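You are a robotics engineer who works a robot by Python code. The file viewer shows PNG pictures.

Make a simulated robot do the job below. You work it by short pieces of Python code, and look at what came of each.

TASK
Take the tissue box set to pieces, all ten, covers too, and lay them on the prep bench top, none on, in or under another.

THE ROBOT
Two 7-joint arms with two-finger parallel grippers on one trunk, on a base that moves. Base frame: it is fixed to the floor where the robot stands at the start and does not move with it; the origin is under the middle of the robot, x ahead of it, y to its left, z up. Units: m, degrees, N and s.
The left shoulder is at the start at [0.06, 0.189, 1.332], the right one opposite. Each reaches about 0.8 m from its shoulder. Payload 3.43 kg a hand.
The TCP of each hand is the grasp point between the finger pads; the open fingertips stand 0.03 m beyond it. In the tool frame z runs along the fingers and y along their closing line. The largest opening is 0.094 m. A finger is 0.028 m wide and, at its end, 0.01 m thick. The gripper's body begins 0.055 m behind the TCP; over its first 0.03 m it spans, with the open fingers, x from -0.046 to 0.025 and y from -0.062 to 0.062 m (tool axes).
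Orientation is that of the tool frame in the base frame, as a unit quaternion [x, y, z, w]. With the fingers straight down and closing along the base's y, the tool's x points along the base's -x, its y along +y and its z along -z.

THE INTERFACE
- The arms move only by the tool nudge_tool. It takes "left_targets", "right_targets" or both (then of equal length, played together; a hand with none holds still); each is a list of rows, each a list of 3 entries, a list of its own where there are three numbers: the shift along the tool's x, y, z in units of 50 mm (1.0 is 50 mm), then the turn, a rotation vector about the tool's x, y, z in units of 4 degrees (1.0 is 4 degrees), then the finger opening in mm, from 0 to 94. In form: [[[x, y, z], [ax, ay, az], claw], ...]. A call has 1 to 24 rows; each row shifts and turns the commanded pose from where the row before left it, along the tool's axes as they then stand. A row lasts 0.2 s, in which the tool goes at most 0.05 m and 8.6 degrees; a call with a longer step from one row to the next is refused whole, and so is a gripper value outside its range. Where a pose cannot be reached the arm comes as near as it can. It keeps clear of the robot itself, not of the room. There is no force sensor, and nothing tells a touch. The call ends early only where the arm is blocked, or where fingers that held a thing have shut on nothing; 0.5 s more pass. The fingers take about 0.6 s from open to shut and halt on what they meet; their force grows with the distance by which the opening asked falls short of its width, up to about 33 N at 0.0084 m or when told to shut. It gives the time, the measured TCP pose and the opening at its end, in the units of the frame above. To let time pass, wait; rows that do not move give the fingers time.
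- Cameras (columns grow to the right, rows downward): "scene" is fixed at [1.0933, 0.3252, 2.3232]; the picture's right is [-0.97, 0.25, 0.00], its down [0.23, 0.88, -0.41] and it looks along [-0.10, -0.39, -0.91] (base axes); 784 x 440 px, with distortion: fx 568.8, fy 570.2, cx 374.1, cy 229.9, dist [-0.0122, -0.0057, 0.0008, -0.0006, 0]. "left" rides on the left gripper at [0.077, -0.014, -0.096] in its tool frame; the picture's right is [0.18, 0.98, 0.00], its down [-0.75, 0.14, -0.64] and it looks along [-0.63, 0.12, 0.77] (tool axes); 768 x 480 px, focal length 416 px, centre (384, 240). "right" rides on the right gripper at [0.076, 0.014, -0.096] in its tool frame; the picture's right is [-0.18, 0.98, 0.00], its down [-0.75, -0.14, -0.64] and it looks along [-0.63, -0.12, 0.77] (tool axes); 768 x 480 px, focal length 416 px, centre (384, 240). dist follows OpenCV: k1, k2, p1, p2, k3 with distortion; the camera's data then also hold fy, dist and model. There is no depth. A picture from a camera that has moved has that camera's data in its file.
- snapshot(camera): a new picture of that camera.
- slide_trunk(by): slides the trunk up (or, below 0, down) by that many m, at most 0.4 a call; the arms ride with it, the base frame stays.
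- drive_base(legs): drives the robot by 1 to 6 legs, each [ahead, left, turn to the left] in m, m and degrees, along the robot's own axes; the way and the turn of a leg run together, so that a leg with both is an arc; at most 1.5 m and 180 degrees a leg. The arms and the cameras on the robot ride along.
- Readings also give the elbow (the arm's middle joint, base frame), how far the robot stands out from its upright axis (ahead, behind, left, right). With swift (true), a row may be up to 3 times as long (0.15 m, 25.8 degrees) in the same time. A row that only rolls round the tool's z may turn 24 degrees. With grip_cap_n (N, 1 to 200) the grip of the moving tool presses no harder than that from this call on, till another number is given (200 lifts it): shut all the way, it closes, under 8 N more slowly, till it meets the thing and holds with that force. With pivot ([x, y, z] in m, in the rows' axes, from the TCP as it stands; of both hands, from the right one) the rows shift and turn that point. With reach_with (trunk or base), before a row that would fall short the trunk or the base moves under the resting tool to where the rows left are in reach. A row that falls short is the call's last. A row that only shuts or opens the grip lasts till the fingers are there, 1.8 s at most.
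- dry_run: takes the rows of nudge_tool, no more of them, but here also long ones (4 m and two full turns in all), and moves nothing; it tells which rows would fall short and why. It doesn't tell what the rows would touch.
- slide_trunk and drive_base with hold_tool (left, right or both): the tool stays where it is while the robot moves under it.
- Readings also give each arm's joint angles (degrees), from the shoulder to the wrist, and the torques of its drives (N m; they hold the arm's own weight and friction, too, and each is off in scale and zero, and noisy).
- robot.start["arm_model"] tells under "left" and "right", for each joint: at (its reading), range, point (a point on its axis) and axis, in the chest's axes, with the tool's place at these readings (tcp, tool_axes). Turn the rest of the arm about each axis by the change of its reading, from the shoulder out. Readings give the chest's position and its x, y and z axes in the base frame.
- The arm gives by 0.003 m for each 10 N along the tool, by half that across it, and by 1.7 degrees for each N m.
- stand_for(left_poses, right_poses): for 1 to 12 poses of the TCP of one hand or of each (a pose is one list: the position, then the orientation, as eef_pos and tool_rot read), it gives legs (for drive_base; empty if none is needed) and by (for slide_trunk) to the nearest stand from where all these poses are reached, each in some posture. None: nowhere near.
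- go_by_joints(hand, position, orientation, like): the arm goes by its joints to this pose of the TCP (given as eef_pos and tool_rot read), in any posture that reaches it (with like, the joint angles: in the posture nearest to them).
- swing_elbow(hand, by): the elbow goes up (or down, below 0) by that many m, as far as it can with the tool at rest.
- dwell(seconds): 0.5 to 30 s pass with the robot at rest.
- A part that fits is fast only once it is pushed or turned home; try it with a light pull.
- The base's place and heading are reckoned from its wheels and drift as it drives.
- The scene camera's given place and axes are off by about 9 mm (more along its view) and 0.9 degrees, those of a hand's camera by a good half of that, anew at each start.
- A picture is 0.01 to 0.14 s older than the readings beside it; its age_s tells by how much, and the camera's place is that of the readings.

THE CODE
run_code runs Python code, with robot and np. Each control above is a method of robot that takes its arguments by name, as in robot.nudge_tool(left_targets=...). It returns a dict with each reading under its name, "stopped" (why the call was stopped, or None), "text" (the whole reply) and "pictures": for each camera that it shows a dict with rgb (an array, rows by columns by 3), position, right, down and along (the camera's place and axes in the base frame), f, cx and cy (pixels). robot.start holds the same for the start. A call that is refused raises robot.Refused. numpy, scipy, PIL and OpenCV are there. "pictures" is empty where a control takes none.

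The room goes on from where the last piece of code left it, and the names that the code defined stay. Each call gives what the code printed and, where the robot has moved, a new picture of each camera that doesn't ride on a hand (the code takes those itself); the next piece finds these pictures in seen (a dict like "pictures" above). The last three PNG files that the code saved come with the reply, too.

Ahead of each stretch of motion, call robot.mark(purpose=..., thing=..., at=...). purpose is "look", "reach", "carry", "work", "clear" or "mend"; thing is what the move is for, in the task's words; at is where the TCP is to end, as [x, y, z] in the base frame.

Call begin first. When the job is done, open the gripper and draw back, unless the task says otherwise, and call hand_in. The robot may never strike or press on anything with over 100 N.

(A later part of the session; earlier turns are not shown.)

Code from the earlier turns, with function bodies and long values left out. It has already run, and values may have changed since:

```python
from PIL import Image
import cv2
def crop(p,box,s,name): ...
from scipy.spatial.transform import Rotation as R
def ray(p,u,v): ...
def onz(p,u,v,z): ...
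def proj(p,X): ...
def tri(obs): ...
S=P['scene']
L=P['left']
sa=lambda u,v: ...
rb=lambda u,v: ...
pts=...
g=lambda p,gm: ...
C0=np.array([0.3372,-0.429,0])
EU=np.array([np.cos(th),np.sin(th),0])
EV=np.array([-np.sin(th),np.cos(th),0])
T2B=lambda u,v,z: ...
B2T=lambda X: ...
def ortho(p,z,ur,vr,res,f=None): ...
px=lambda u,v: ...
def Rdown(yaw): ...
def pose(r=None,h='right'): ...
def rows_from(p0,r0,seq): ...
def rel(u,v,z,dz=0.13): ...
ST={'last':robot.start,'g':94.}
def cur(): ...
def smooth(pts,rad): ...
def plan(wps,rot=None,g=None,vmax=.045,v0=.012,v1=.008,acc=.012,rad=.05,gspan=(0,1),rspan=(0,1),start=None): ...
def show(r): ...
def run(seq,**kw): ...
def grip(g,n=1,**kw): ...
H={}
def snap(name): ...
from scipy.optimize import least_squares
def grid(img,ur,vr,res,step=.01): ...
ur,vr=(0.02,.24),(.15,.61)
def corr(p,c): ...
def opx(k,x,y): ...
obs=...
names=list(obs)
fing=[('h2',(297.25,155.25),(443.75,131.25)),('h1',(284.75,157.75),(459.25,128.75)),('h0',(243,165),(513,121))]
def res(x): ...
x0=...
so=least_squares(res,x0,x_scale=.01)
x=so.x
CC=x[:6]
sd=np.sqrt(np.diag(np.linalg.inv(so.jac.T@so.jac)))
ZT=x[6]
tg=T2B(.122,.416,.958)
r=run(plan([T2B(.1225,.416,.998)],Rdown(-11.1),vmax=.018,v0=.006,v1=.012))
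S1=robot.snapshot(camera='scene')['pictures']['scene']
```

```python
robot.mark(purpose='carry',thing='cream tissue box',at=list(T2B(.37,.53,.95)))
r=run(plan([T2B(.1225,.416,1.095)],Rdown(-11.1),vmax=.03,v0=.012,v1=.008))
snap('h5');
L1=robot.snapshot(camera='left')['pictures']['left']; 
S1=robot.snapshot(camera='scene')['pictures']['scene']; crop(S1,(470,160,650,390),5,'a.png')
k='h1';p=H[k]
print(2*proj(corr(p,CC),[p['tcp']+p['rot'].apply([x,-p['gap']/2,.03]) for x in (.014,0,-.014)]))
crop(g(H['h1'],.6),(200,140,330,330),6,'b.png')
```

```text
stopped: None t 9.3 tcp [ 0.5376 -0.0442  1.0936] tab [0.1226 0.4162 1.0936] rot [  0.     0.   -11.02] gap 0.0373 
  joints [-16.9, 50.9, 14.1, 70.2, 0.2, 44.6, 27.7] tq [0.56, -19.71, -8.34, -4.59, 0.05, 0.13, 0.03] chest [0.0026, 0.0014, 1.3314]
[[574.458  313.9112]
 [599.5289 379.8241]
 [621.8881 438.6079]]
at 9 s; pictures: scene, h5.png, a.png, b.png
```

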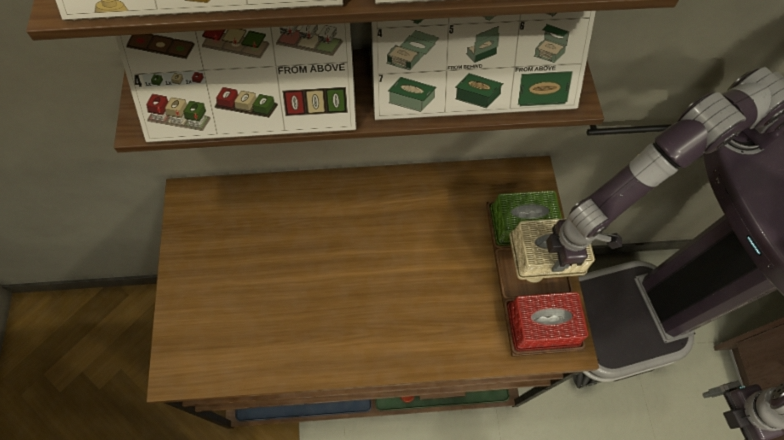

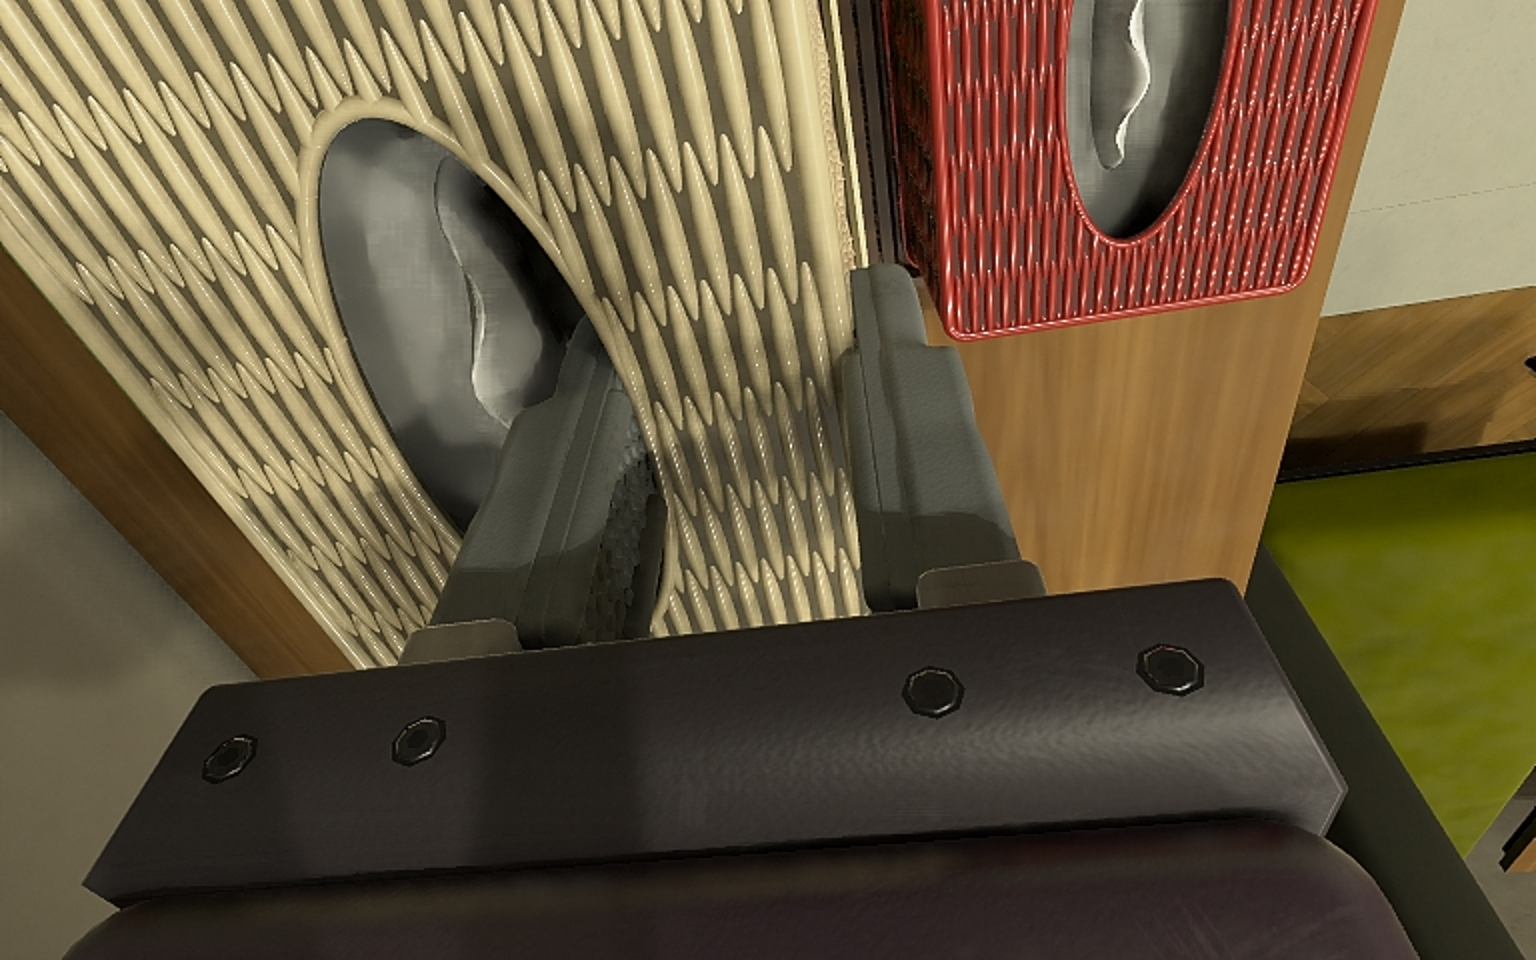

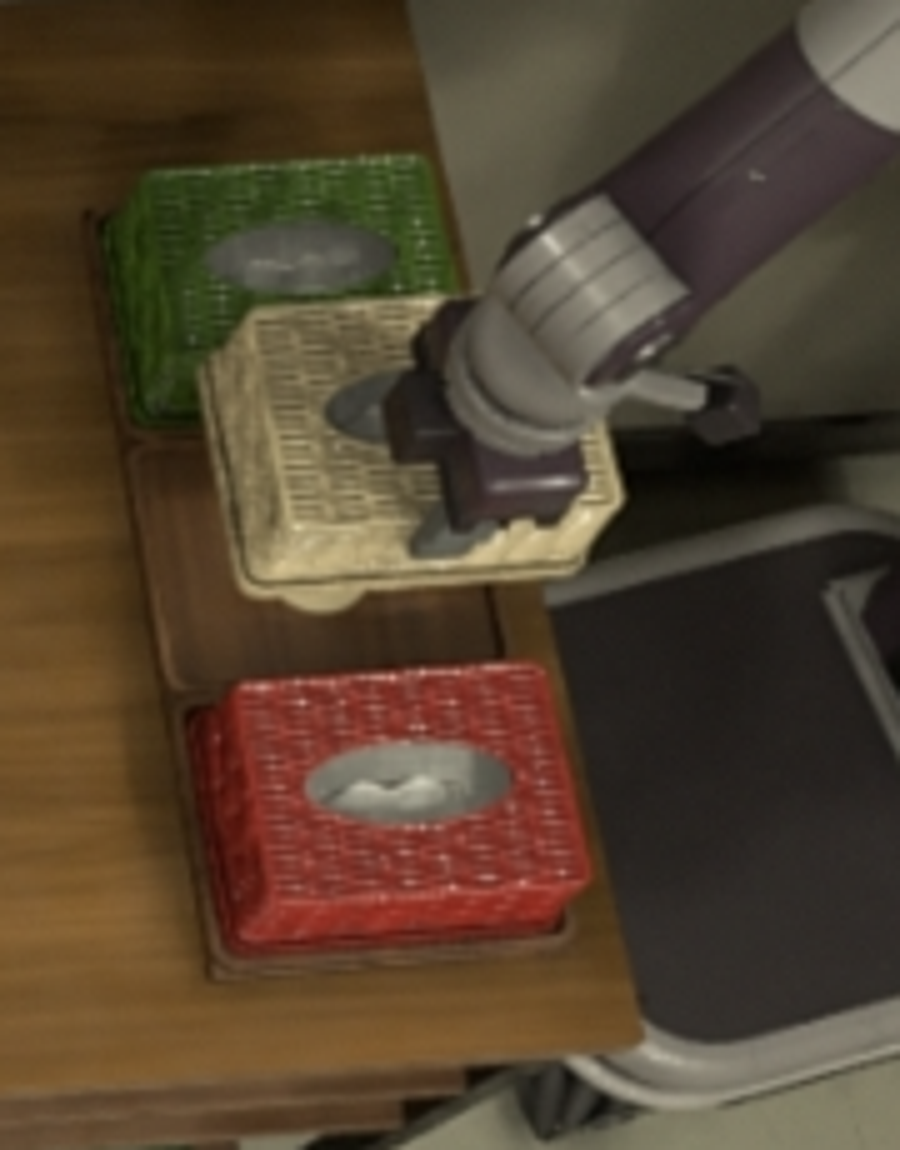

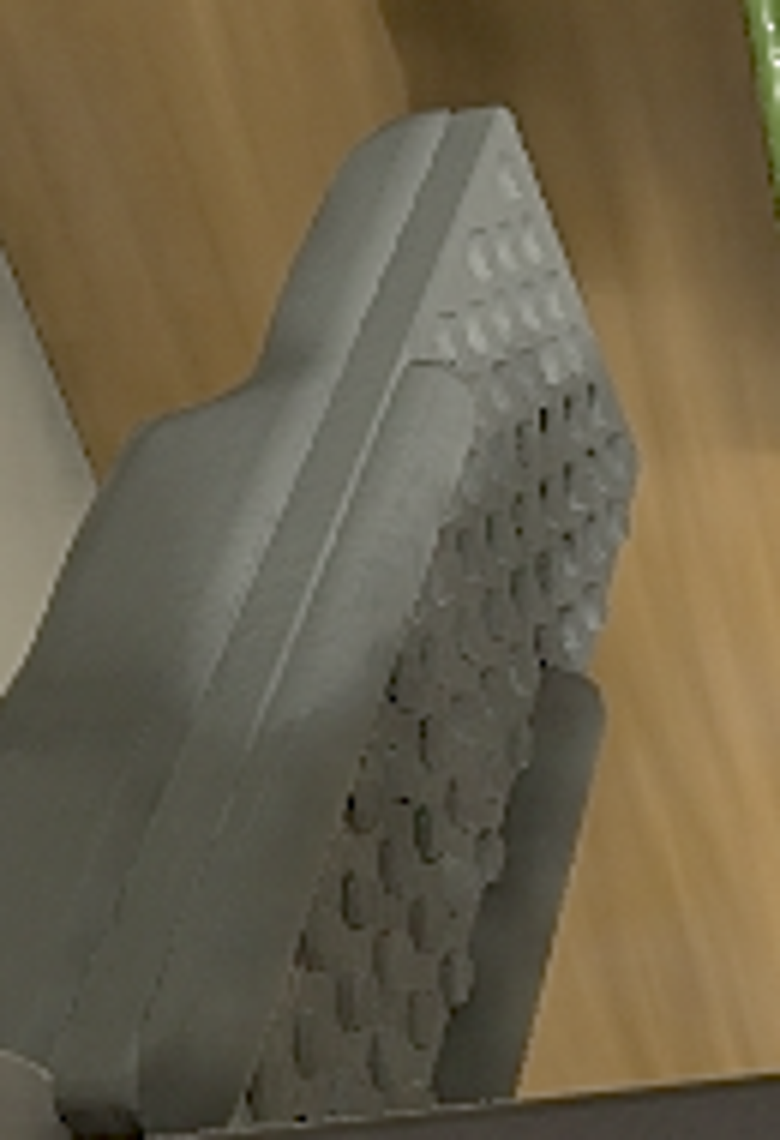

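```python
h=lambda u,v:(u/2-.25,v/2-.25)
front={'h1':[h(1500,455),h(1323,733)],'h2':[h(1418,453),h(1310,710)],'h4':[h(1428,493),h(1324,737)],'h5':[h(1404,0),h(1244,594)]}
back={'h0':[(187,25),(268,325)],'h1':[h(254,0),h(432,442)],'h2':[h(0,664),h(142,778)],'h4':[h(0,665),h(145,778)],'h5':[h(0,412),h(258,680)]}
for z in (.835,.845,.855):
    print(z,'front',[round(B2T(onz(corr(H[k],CC),*o,z))[1],4) for k in front for o in front[k]])
    print(z,'back',[round(B2T(onz(corr(H[k],CC),*o,z))[1],4) for k in back for o in back[k]])
C=lambda k:corr(H[k],CC)
print('red oval far',[ (B2T(a),b) for a,b in [tri([(C('h5'),*h(1120,240)),(C('h3'),*h(1362,549)),(C('h4'),*h(1262,419)),(C('h2'),*h(1238,381))])]])
# photometric height of the bench top from wood grain
def gray(p,z,ur,vr,res=.001):
    a=ortho(p,z,ur,vr,res).astype(np.float32).sum(2)+1; a=np.log(a); return cv2.GaussianBlur(a,(0,0),1.2)-cv2.GaussianBlur(a,(0,0),8)
for (a,b,ur_,vr_) in [('h5','h1',(.5,.7),(.56,.62)),('h5','h2',(.36,.5),(.55,.62)),('h5','h4',(.38,.5),(.55,.62)),('h5','h0',(.45,.55),(.55,.62)),('h0','h1',(.05,.16),(.02,.14))]:
    sc=[(np.corrcoef(gray(C(a),z,ur_,vr_).ravel(),gray(C(b),z,ur_,vr_).ravel())[0,1],z) for z in np.arange(.81,.88,.001)]
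    print(a,b,max(sc))
# side elevation of the near faces
def elev(p,u,vr,zr,res=.0004):
    return grid(ortho(p,u,vr,zr,res,f=lambda a,b,c:T2B(c,a,b)),vr,zr,res)
Image.fromarray(np.vstack([elev(C('h0'),u,(.14,.62),(.82,.96)) for u in (.041,.035,.022)])).save('a.png')
```

```text
0.835 front [np.float64(0.6652), np.float64(0.663), np.float64(0.6599), np.float64(0.6582), np.float64(0.6588), np.float64(0.6587), np.float64(0.6568), np.float64(0.6571)]
0.835 back [np.float64(-0.0009), np.float64(-0.0013), np.float64(-0.0052), np.float64(-0.0042), np.float64(-0.0209), np.float64(-0.0222), np.float64(-0.0238), np.float64(-0.0215), np.float64(-0.0166), np.float64(-0.0144)]
0.845 front [np.float64(0.6549), np.float64(0.6527), np.float64(0.6516), np.float64(0.65), np.float64(0.6503), np.float64(0.6501), np.float64(0.6506), np.float64(0.6509)]
0.845 back [np.float64(0.0035), np.float64(0.0032), np.float64(0.0005), np.float64(0.0015), np.float64(-0.0036), np.float64(-0.0048), np.float64(-0.0065), np.float64(-0.0043), np.float64(-0.0039), np.float64(-0.0019)]
0.855 front [np.float64(0.6446), np.float64(0.6425), np.float64(0.6434), np.float64(0.6418), np.float64(0.6417), np.float64(0.6416), np.float64(0.6445), np.float64(0.6447)]
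0.855 back [np.float64(0.0079), np.float64(0.0076), np.float64(0.0063), np.float64(0.0072), np.float64(0.0138), np.float64(0.0125), np.float64(0.0108), np.float64(0.0129), np.float64(0.0087), np.float64(0.0107)]
red oval far [(array([0.1718, 0.5219, 0.946 ]), [0.0008, 0.0007, 0.0013, 0.001])]
h5 h1 (np.float64(0.059446197363958085), np.float64(0.8390000000000001))
h5 h2 (np.float64(0.039031217985621494), np.float64(0.8630000000000001))
h5 h4 (np.float64(0.04073922723968958), np.float64(0.8790000000000001))
h5 h0 (np.float64(0.013018537955232914), np.float64(0.8670000000000001))
h0 h1 (np.float64(0.6648139375952625), np.float64(0.8430000000000001))
at 9 s; pictures: a.png
```

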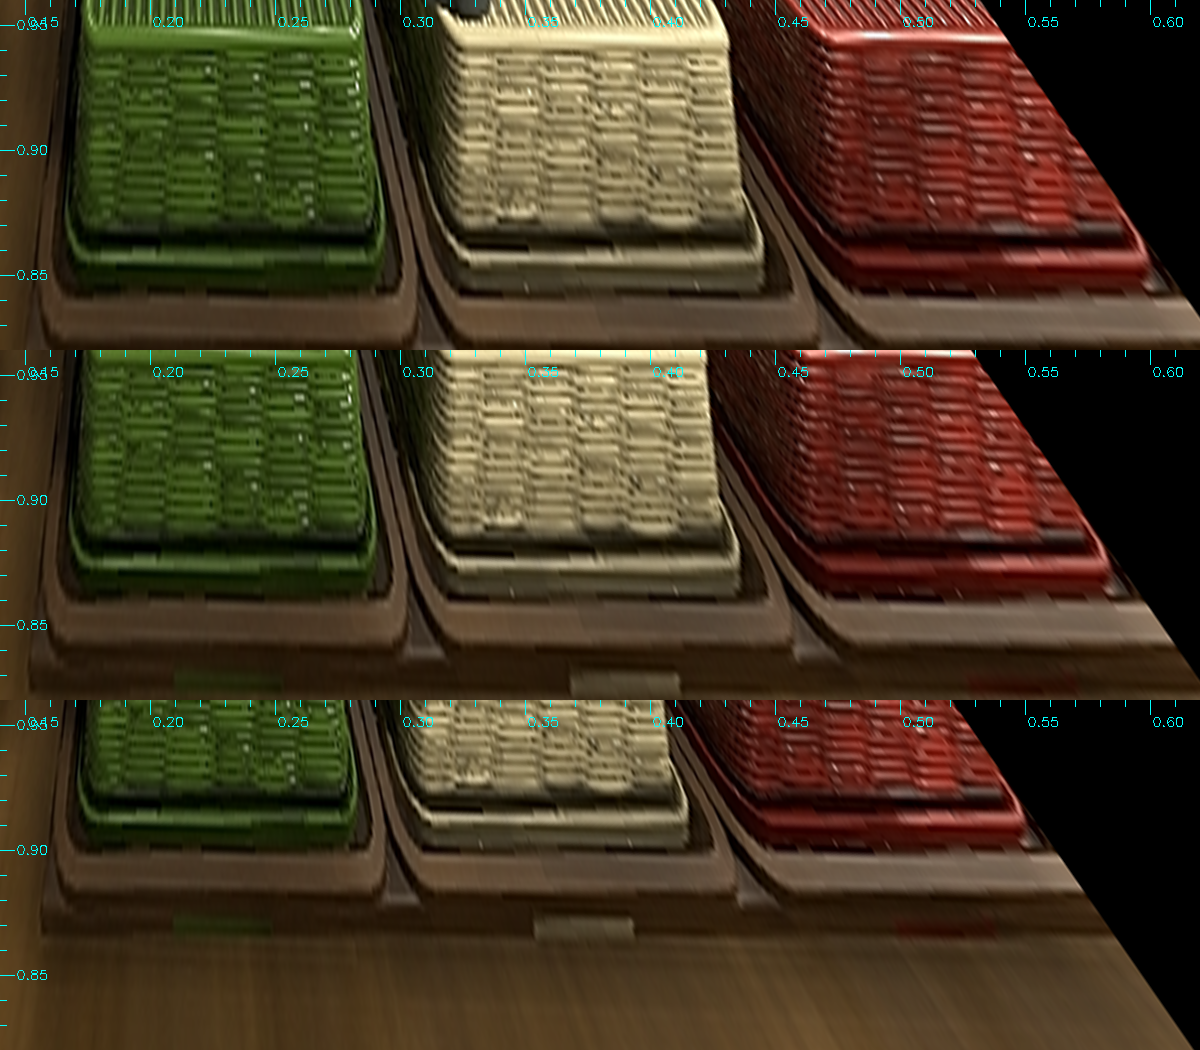

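```python
def base(r):
    x,y,a=r['robot x, y, heading']; t=B2T(np.array([x,y,0])); print('base',x,y,a,'tab',t[:2],a+11.1,r['stands out']); return t[0],t[1],a+11.1
f=.3
r=robot.drive_base(legs=[[-.053*f,.91*f,-101.1*f]]); show(r); base(r)
w=np.radians(-101.1*f); print('twist would give',(np.array([[np.sin(w),np.cos(w)-1],[1-np.cos(w),np.sin(w)]])/w)@np.array([-.053*f,.91*f]))
Image.fromarray(robot.snapshot(camera='left')['pictures']['left']['rgb']).save('a.png')
```

```text
stopped: None t 18.3 tcp [ 0.503  -0.0389  1.0944] tab [0.0876 0.4147 1.0944] rot [ -0.07  -0.15 -40.86] gap 0.0369 
  joints [-16.9, 50.8, 14.2, 70.4, 0.0, 44.4, 28.4] tq [1.41, -20.02, -8.14, -4.63, 0.06, 0.04, 0.1] chest [0.0602, 0.2644, 1.3317]
base 0.0572 0.2643 -29.3 tab [-0.4082  0.6264] -18.200000000000003 [0.588, 0.23, 0.45, 0.267]
twist would give [0.0554 0.2645]
at 18 s; pictures: scene, a.png
```

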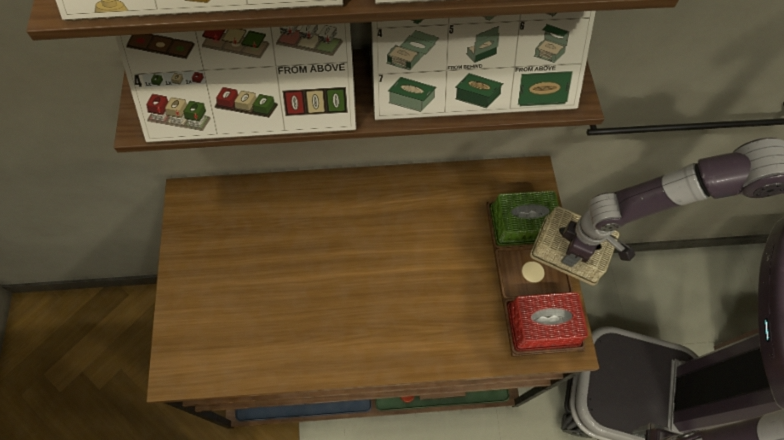

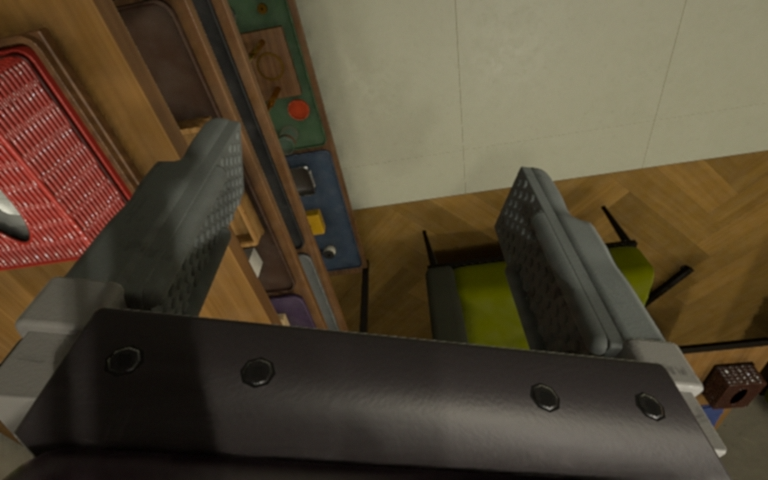

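```python
def leg_to(u,v,hd,frm=None):
    u0,v0,h0=frm or base(ST['last']); c,s=np.cos(np.radians(h0)),np.sin(np.radians(h0)); d=np.array([c*(u-u0)+s*(v-v0),-s*(u-u0)+c*(v-v0)]); w=np.radians(hd-h0)
    if abs(w)>1e-4: d=np.linalg.solve(np.array([[np.sin(w),np.cos(w)-1],[1-np.cos(w),np.sin(w)]])/w,d)
    return [float(d[0]),float(d[1]),float(hd-h0)]
def snapL(name):
    p=robot.snapshot(camera='left')['pictures']['left']; r=ST['last']; p['tcp'],p['rot']=np.array(r['left_eef_pos']),R.from_quat(r['left_tool_rot']); p['gap']=r['left_finger_gap']; H[name]=p
    Image.fromarray(p['rgb']).resize((1536,960),Image.BICUBIC).save(name+'.png'); return p
snapL('l1')
lg=leg_to(.06,1.01,-90); print(lg)
r=robot.drive_base(legs=[lg]); show(r); base(r)
snapL('l2'); snap('h6');
```

```text
base 0.0572 0.2643 -29.3 tab [-0.4082  0.6264] -18.200000000000003 [0.588, 0.23, 0.45, 0.267]
[-0.03862946746236861, 0.6456339217049665, -71.8]
stopped: None t 22.4 tcp [0.4869 0.0351 1.0931] tab [0.0576 0.4842 1.0931] rot [   0.02   -0.16 -106.67] gap 0.0369 
  joints [-16.9, 50.8, 14.2, 70.4, 0.1, 44.3, 28.4] tq [-0.44, -19.01, -8.35, -5.39, 0.01, 0.19, 0.11] chest [0.5797, 0.5631, 1.3314]
base 0.5794 0.5634 -95.2 tab [0.0466 1.0205] -84.10000000000001 [0.588, 0.236, 0.447, 0.27]
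at 23 s; pictures: scene, l1.png, l2.png, h6.png
```

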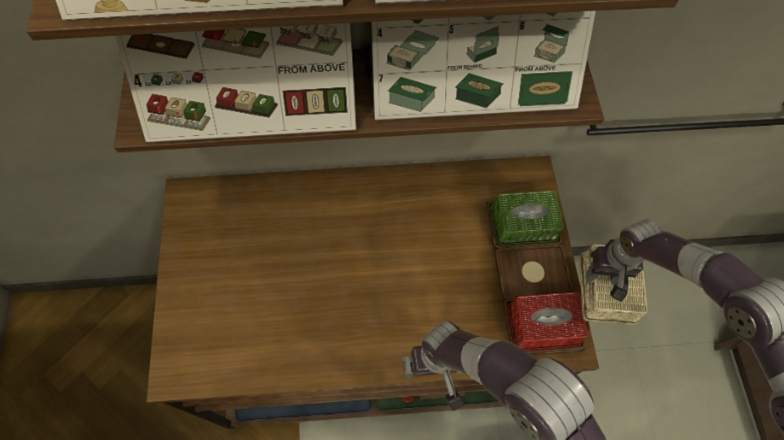

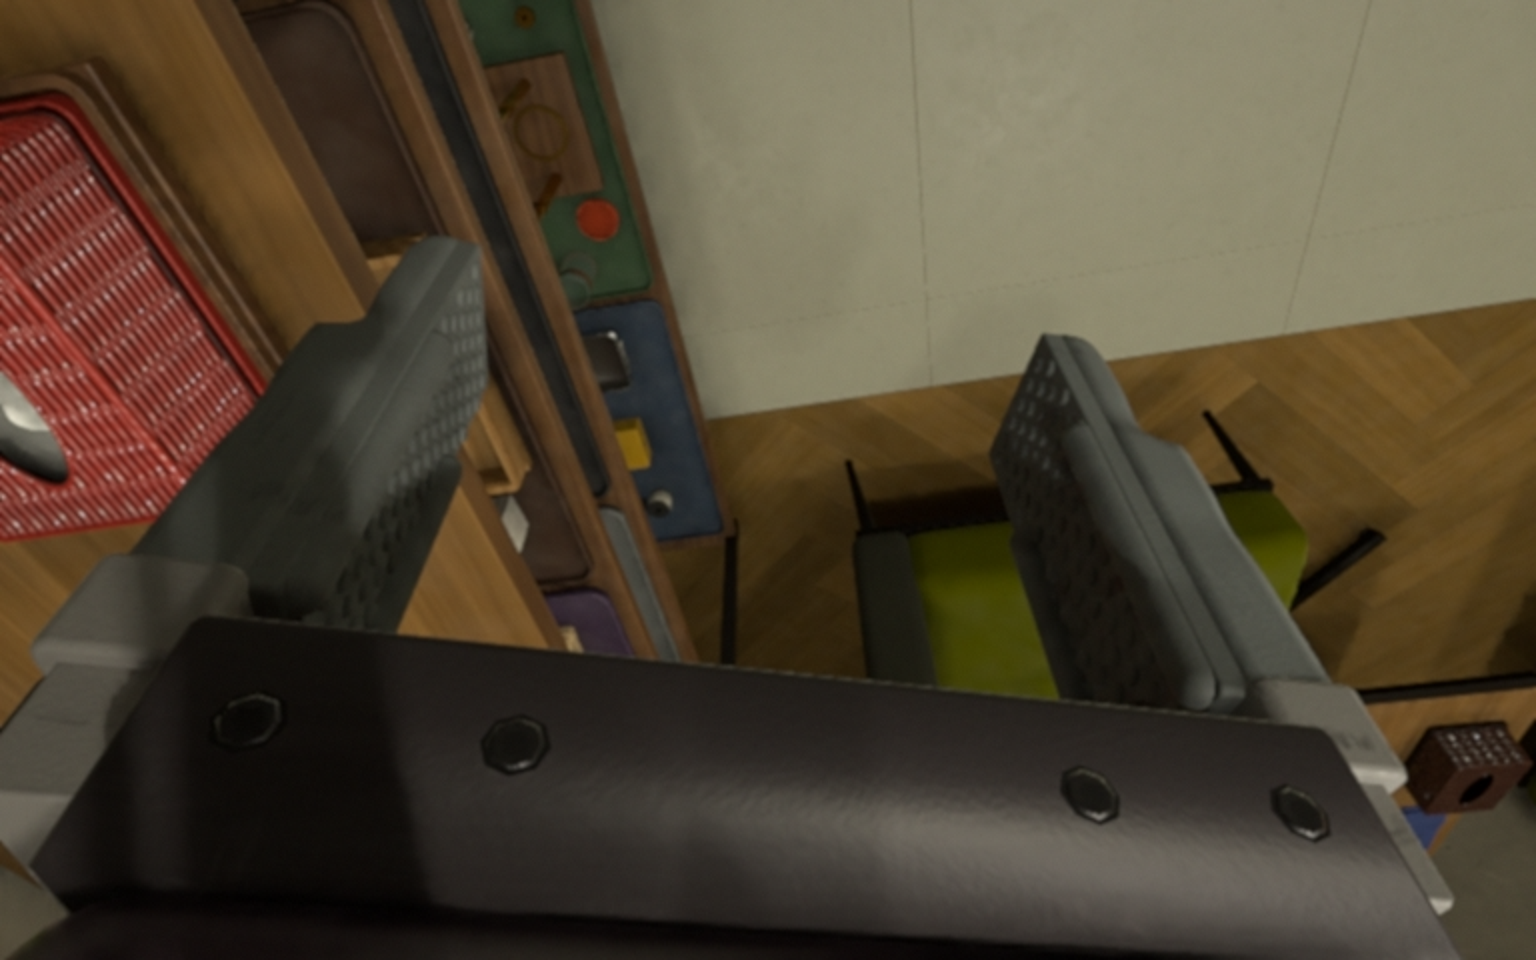

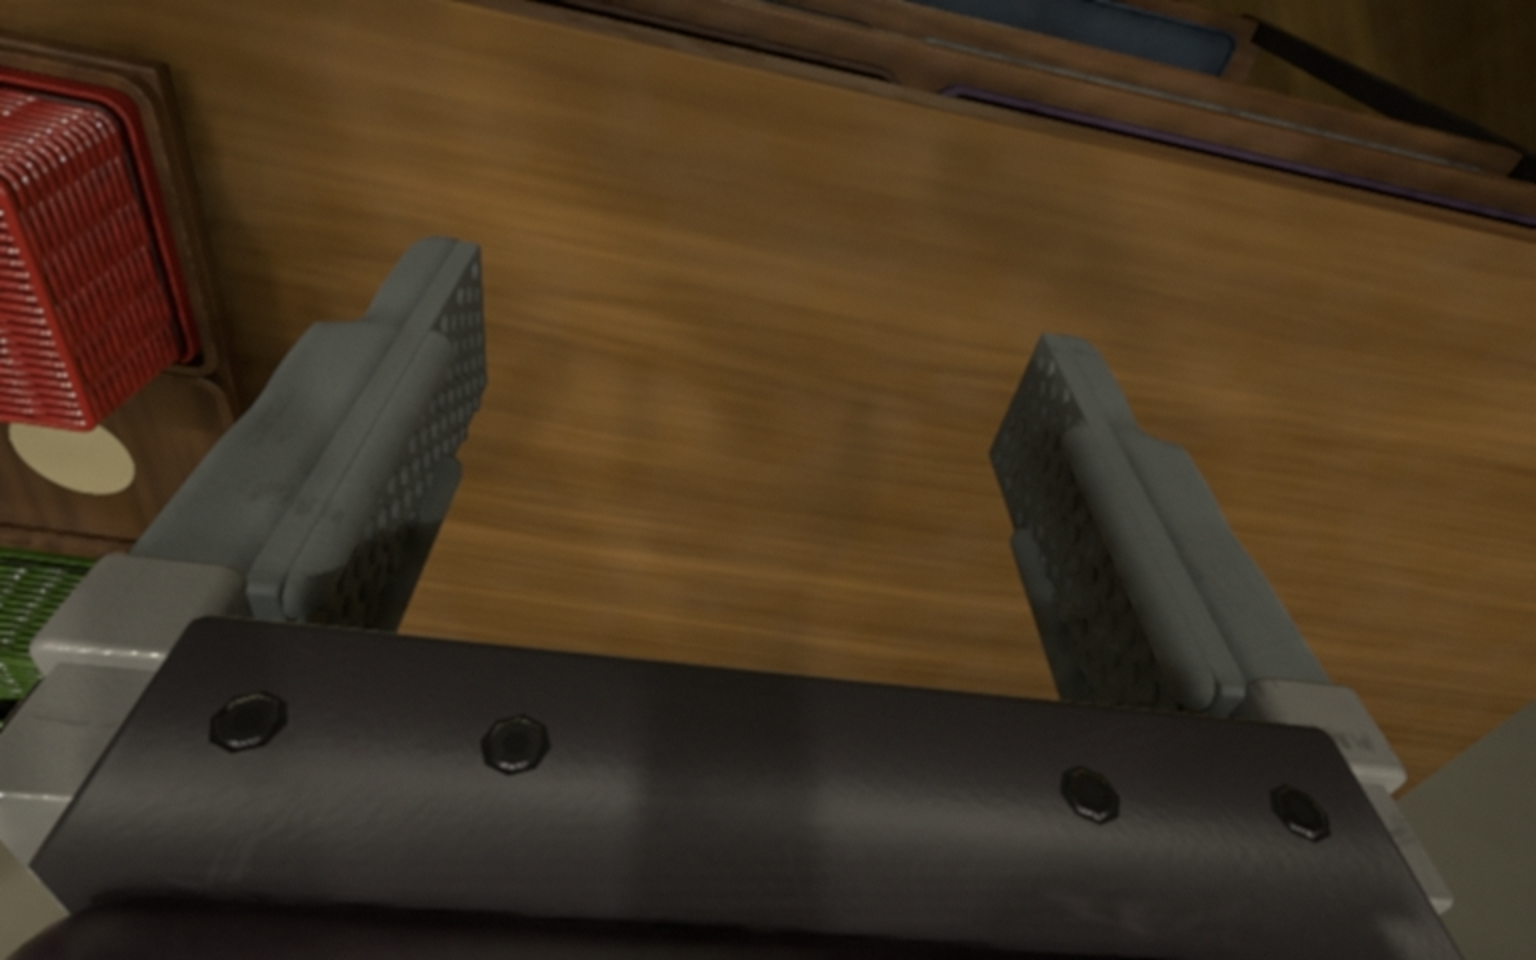

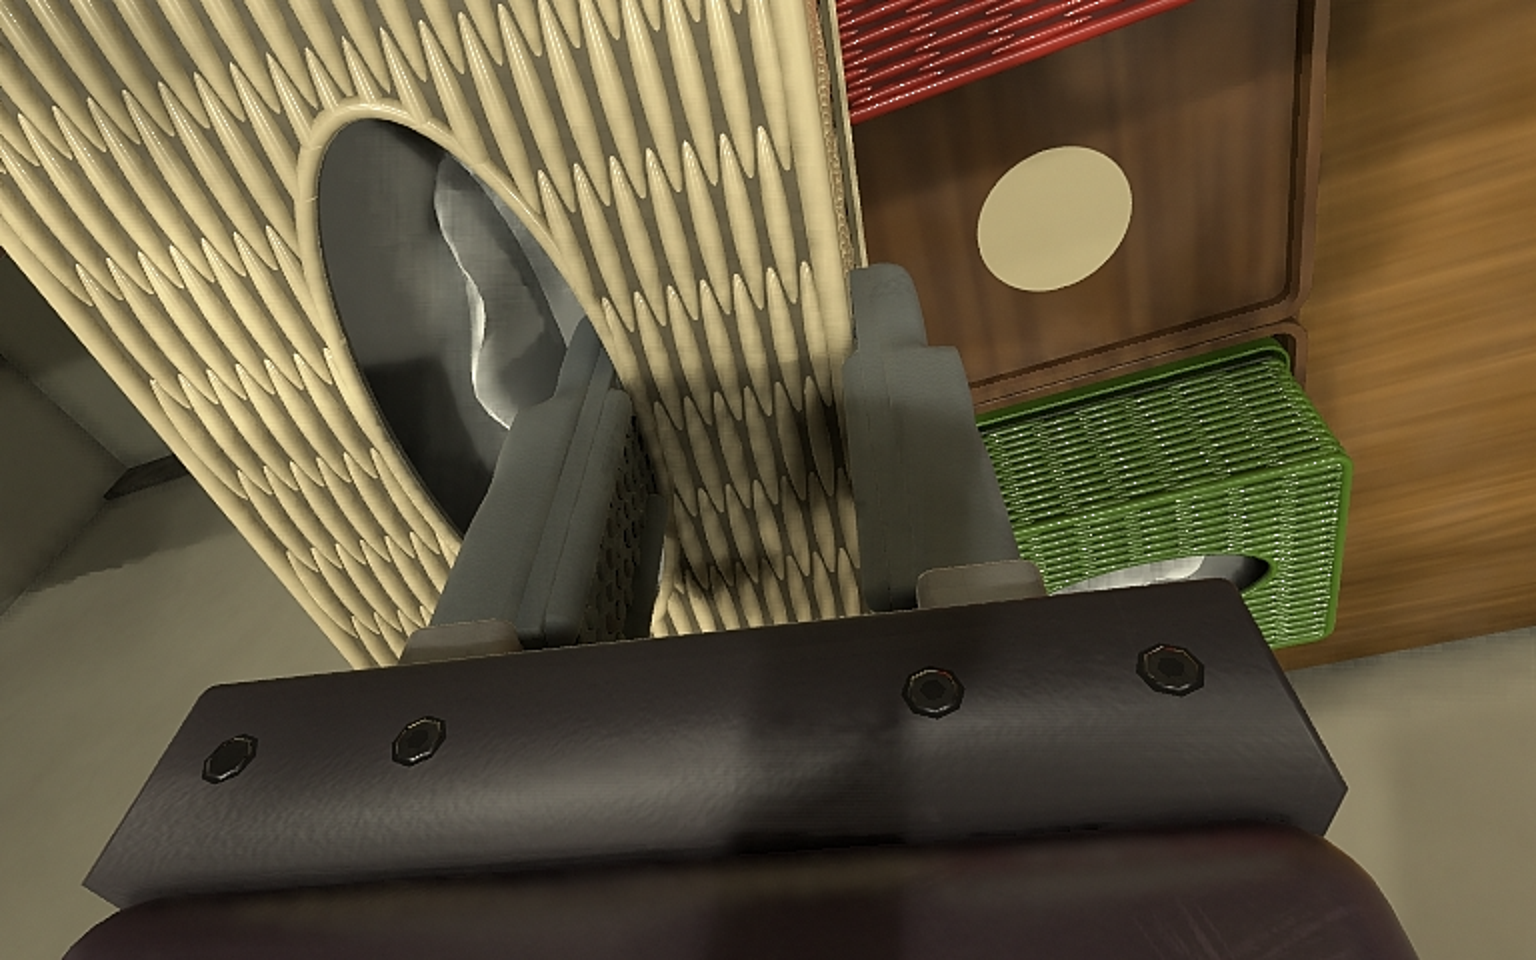

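```python
ZB=.849; ZT=.9445
print('dot',B2T(onz(C('h6'),*h(1055,220),.856)),'g_fl',B2T(onz(C('h6'),*h(1352,452),ZT)),'g_fr',B2T(onz(C('h6'),*h(1335,638),ZT)),'g side',B2T(onz(C('h6'),*h(1015,527),ZT)),'wall edge',B2T(onz(C('h6'),*h(1285,668),ZB)),B2T(onz(C('h6'),*h(1535,628),ZB)))
print('L front',[B2T(onz(H['l2'],*h(*o),ZB)) for o in [(460,0),(1535,240)]],'dot',B2T(onz(H['l2'],*h(72,452),.856)),'red fr',B2T(onz(H['l2'],*h(92,431),ZT)),'red fl',B2T(onz(H['l2'],*h(10,178),ZT)))
ur,vr=(0,.4),(.1,.7)
Image.fromarray(np.hstack([grid(ortho(p,.858,ur,vr,.0006),ur,vr,.0006) for p in [C('h6'),H['l2']]])).save('a.png')
```

```text
dot [0.1573 0.392  0.856 ] g_fl [0.2399 0.3128 0.9445] g_fr [0.2492 0.1967 0.9445] g side [0.114  0.3075 0.9445] wall edge [0.285 0.033 0.849] [0.4308 0.035  0.849 ]
L front [array([0.3414, 0.6771, 0.849 ]), array([0.8542, 0.7213, 0.849 ])] dot [0.1393 0.3764 0.856 ] red fr [0.2209 0.4848 0.9445] red fl [0.217  0.5996 0.9445]
at 23 s; pictures: a.png
```

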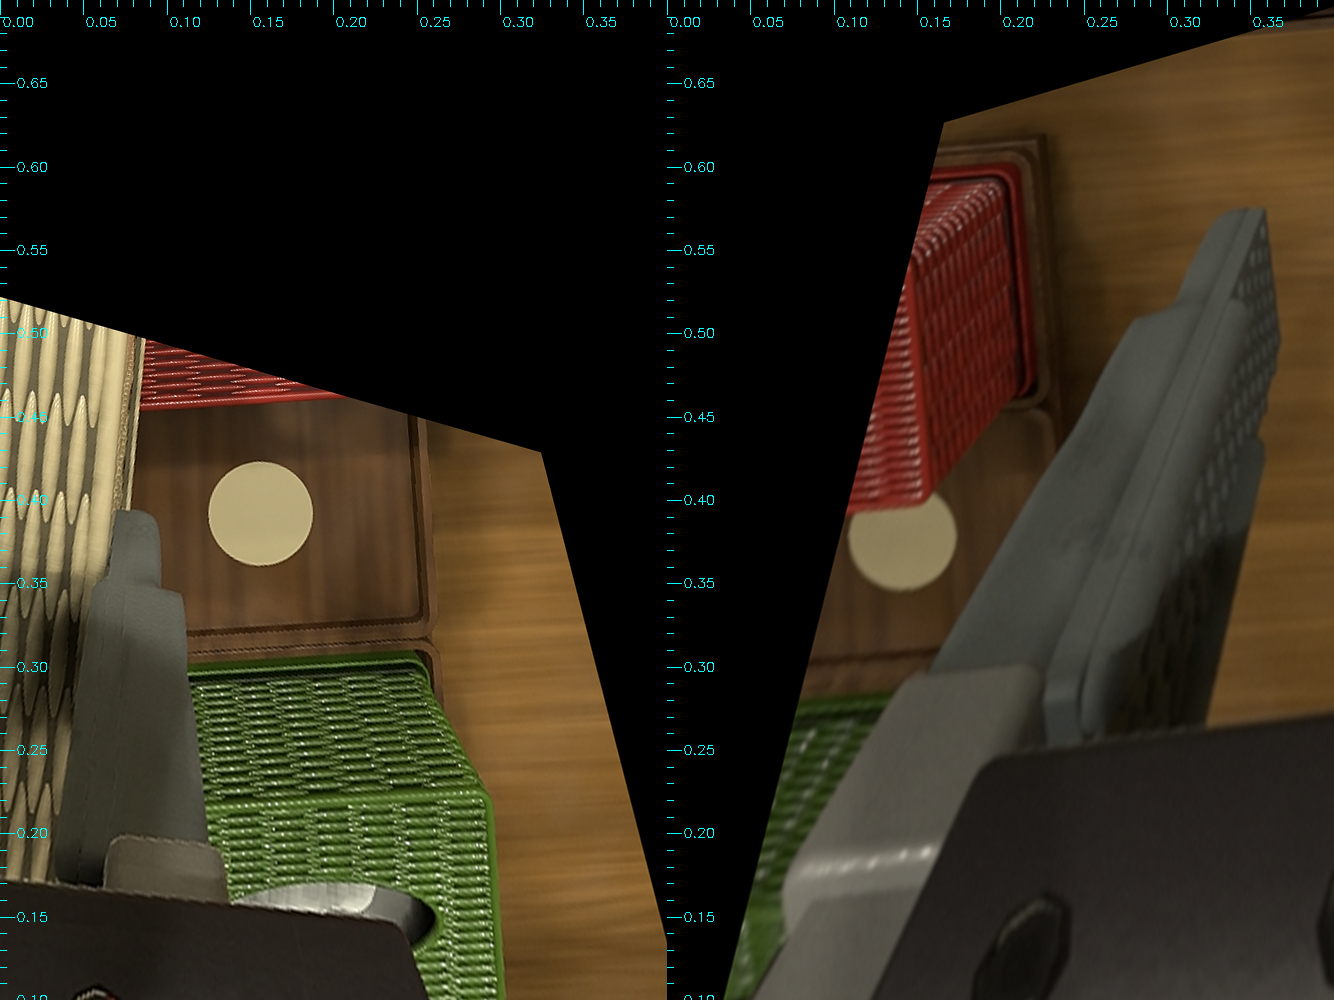

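```python
L['tcp'],L['rot'],L['gap']=np.array(robot.start['left_eef_pos']),R.from_quat(robot.start['left_tool_rot']),.094; H['l0']=L; H['s0']=S
PO=[] # (img,point,px)
for n in obs:
    for k,o in obs[n].items(): PO.append((k,n,opx(k,*o)))
PO+=[('h5','r_of',h(1120,240)),('h3','r_of',h(1362,549)),('h4','r_of',h(1262,419)),('h5','r_fr',h(949,345)),('h5','r_fl',h(1308,291)),('h4','r_fr',h(1013,539)),('h4','r_fl',h(1510,481)),
 ('h6','dot',h(1055,220)),('h6','g_fl',h(1352,452)),('h6','g_fr',h(1335,638)),('h6','g_of',h(1270,569)),
 ('l2','dot',h(72,452)),('l2','r_fr',h(92,431)),('l2','r_fl',h(10,178)),('l0','r_nl',(125/4-.4,40+452/4-.4)),('l1','r_of',h(62,481)),
 ('s0','dot',(532.5,271.3))]
for n,k in dict(g_nr='g near right',g_nl='g near left',g_fr='g far right',g_fl='g far left',c_nl='c near left',r_nr='r near right',r_fl='r far left',g_on='g oval near',g_of='g oval far',r_of='r oval far').items(): PO.append(('s0',n,pts[k][0][1:]))
PO+=[('h0','g_nr',pts['g near right'][1][1:]),('h0','g_nl',pts['g near left'][1][1:]),('s0','r_nl',sa(592,880)[1:])]
LO=[(k,'VF',o) for k in front for o in front[k]]+[(k,'VB',o) for k in back for o in back[k]]+[('h0','UN',(187,25)),('h0','UN',(760,33)),('h6','VB',h(1285,668)),('h6','VB',h(1535,628)),('l2','VF',h(460,0)),('l2','VF',h(1535,240)),
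 ('l0','VF',(166.3,84)),('l0','UN',(166.3,84)),('l1','VF',h(207,0)),('l1','VF',h(550,647)),('l2','UF',h(1535,706)),('l2','UF',h(1400,797)),
 ('s0','VB',(550.5,156)),('s0','UN',(550.5,156)),('s0','VF',(598.5,368)),('s0','UN',(598.5,368)),('s0','VF',(147,401)),('s0','VB',(166,179)),('s0','UF',(147,401)),('s0','UF',(166,179))]
FO=[(k,1,-1,a) for k,a,b in fing]+[(k,1,1,b) for k,a,b in fing]+[('h1',-1,-1,h(611.5,434)),('l2',1,-1,h(480,245)),('l2',-1,-1,h(487,385)),('l2',1,1,h(1044,334)),('l2',-1,1,h(990,458))]
FO+=[(k,)+f[1:] for k in ('l0','l1') for f in FO if f[0]=='l2']
STAND={k:0 for k in H}; STAND.update(l1=1,l2=2,h6=2)
F0=np.array([0.3372,-0.429,np.radians(-11.1)])
def t2b(F,X): c,s=np.cos(F[2]),np.sin(F[2]); return np.array([F[0]+c*X[0]-s*X[1],F[1]+s*X[0]+c*X[1],X[2]])
PAR={'h':CC.copy(),'l':np.zeros(6),'s':np.zeros(6),'ZT':[.9445],'ZD':[.856],'ZB':[.849],'VF':[.648],'VB':[.005],'UN':[0.],'UF':[1.16],'ty':[0.],'fy':[.001],'F1':F0.copy(),'F2':F0.copy()}
ZOF=lambda n:{'d':'ZD','b':'ZB'}.get(n[0],'ZT')
def BA():
    for k,n,o in PO:
        if n not in PAR: PAR[n]=B2T(onz(H[k],*o,PAR[ZOF(n)][0]))[:2]
    imgs=sorted({o[0] for o in PO+LO+FO})
    for k in imgs:
        if k[0]!='s': PAR.setdefault('n'+k,np.zeros(6))
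    keys=list(PAR); idx=np.cumsum([0]+[len(PAR[k]) for k in keys])
    def f(x):
        Q={k:x[idx[i]:idx[i+1]] for i,k in enumerate(keys)}; Q['F0']=F0; out=[]
        cams={k:corr(H[k],Q[k[0]]+Q.get('n'+k,0)) for k in imgs}
        for k,n,o in PO: out+=list((proj(cams[k],t2b(Q['F%d'%STAND[k]],[*Q[n],Q[ZOF(n)][0]]))[0]-o)/(1 if k[0]=='s' else 1.5))
        for k,n,o in LO:
            F=Q['F%d'%STAND[k]]+[0,0,Q['ty'][0]]; a=Q[n][0]; z=Q['ZB'][0]
            A,B=(t2b(F,[0,a,z]),t2b(F,[1,a,z])) if n[0]=='V' else (t2b(F,[a,0,z]),t2b(F,[a,1,z]))
            oo,d=ray(cams[k],*o); nn=np.cross(A-oo,B-oo); out.append(nn@d/np.linalg.norm(nn)*cams[k]['f']/1.)
        for k,sx,sy,o in FO:
            p=H[k]; out+=list((proj(corr(p,Q[k[0]]),p['tcp']+p['rot'].apply([.014*sx,sy*(p['gap']/2+Q['fy'][0]),.03]))[0]-o)/4)
        for c,m in (('h',1),('l',1),('s',2)): out+=list(Q[c][:3]/[.003,.003,.005]/m)+list(Q[c][3:]/np.radians(.4*m))
        for k in imgs:
            if k[0]!='s': out+=list(Q['n'+k][:3]/.0007)+list(Q['n'+k][3:]/np.radians(.12))
        return np.array(out)
    so=least_squares(f,np.concatenate([PAR[k] for k in keys]),x_scale=.01,loss='soft_l1',max_nfev=40)
    sd=np.sqrt(np.diag(np.linalg.pinv(so.jac.T@so.jac)))
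    for i,k in enumerate(keys):
        PAR[k]=so.x[idx[i]:idx[i+1]]
        if k[0]!='n': print(k,PAR[k],'+-',sd[idx[i]:idx[i+1]])
    print(so.cost,len(so.fun),[(PO[i][:2],so.fun[2*i:2*i+2].round(1)) for i in range(len(PO)) if abs(so.fun[2*i:2*i+2]).max()>2])
def setframe(F):
    global C0,EU,EV,TH
    C0=np.array([F[0],F[1],0]); TH=np.degrees(F[2]); EU=np.array([np.cos(F[2]),np.sin(F[2]),0]); EV=np.array([-np.sin(F[2]),np.cos(F[2]),0])
def base(r):
    x,y,a=r['robot x, y, heading']; t=B2T(np.array([x,y,0])); print('base',x,y,a,'tab',t[:2],a-TH,r['stands out']); return t[0],t[1],a-TH
BA(); setframe(PAR['F2']); base(ST['last'])
```

```text
h [ 0.0034 -0.0001 -0.0052 -0.0047 -0.0048 -0.0122] +- [0.0007 0.001  0.0035 0.003  0.0028 0.0037]
l [ 0.0015 -0.0013 -0.0004 -0.004   0.0023  0.0096] +- [0.0009 0.001  0.0027 0.0052 0.0045 0.0044]
s [ 0.0022 -0.0009 -0.0066  0.0067  0.0051 -0.0008] +- [0.0058 0.0055 0.0068 0.0037 0.004  0.0041]
ZT [0.9463] +- [0.0032]
ZD [0.8715] +- [0.0044]
ZB [0.8537] +- [0.0036]
VF [0.6444] +- [0.0014]
VB [0.0053] +- [0.0021]
UN [-0.0035] +- [0.0026]
UF [1.1496] +- [0.0066]
ty [0.0085] +- [0.004]
fy [0.0006] +- [0.0009]
F1 [ 0.3466 -0.4202 -0.1781] +- [0.0056 0.0035 0.0092]
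F2 [ 0.3991 -0.4288 -0.1259] +- [0.0034 0.0031 0.0065]
r_of [0.1719 0.5234] +- [0.002  0.0012]
g_of [0.1738 0.2313] +- [0.0021 0.0013]
g_on [0.0682 0.2301] +- [0.0021 0.0013]
c_on [0.0688 0.3773] +- [0.0019 0.001 ]
c_fl [0.2007 0.4359] +- [0.0021 0.0012]
g_fl [0.2012 0.2882] +- [0.0021 0.0012]
g_fr [0.2026 0.1729] +- [0.0024 0.0015]
r_fr [0.2003 0.4671] +- [0.002  0.0011]
r_fl [0.2003 0.5831] +- [0.0022 0.0014]
c_nl [0.039  0.4348] +- [0.002  0.0013]
c_nr [0.0394 0.3175] +- [0.002  0.0012]
r_nr [0.0392 0.466 ] +- [0.002  0.0014]
dot [0.1206 0.3795] +- [0.0023 0.0023]
r_nl [0.0369 0.5804] +- [0.0027 0.0018]
g_nr [0.0416 0.1727] +- [0.0024 0.0016]
g_nl [0.0403 0.2874] +- [0.0022 0.0015]
36.702155711266215 270 [(('l2', 'r_fr'), array([3. , 0.4])), (('l2', 'r_fl'), array([-2.1, -2.7]))]
base 0.5794 0.5634 -95.2 tab [0.0543 1.007 ] -87.98901320892475 [0.588, 0.236, 0.447, 0.27]
at 23 s; pictures: none, as the robot has not moved
```

```python
lg=leg_to(.36,.902,-89.6); print(lg)
r=robot.drive_base(legs=[lg]); show(r); base(r)
snapL('l3'); snap('h7');
```

```text
base 0.5794 0.5634 -95.2 tab [0.0543 1.007 ] -87.98901320892475 [0.588, 0.236, 0.447, 0.27]
[0.11142293947839237, 0.30343855718271684, -1.6109867910752484]
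stopped: None t 25.5 tcp [ 0.7713 -0.1099  1.0938] tab [0.3292 0.3631 1.0938] rot [   0.02   -0.16 -107.66] gap 0.0369 
  joints [-17.0, 50.8, 14.2, 70.4, 0.0, 44.3, 28.4] tq [0.76, -19.89, -7.93, -4.7, 0.06, 0.0, 0.01] chest [0.8729, 0.4181, 1.3329]
base 0.8729 0.419 -96.3 tab [0.3636 0.9006] -89.08901320892474 [0.588, 0.252, 0.449, 0.269]
at 26 s; pictures: scene, l3.png, h7.png
```

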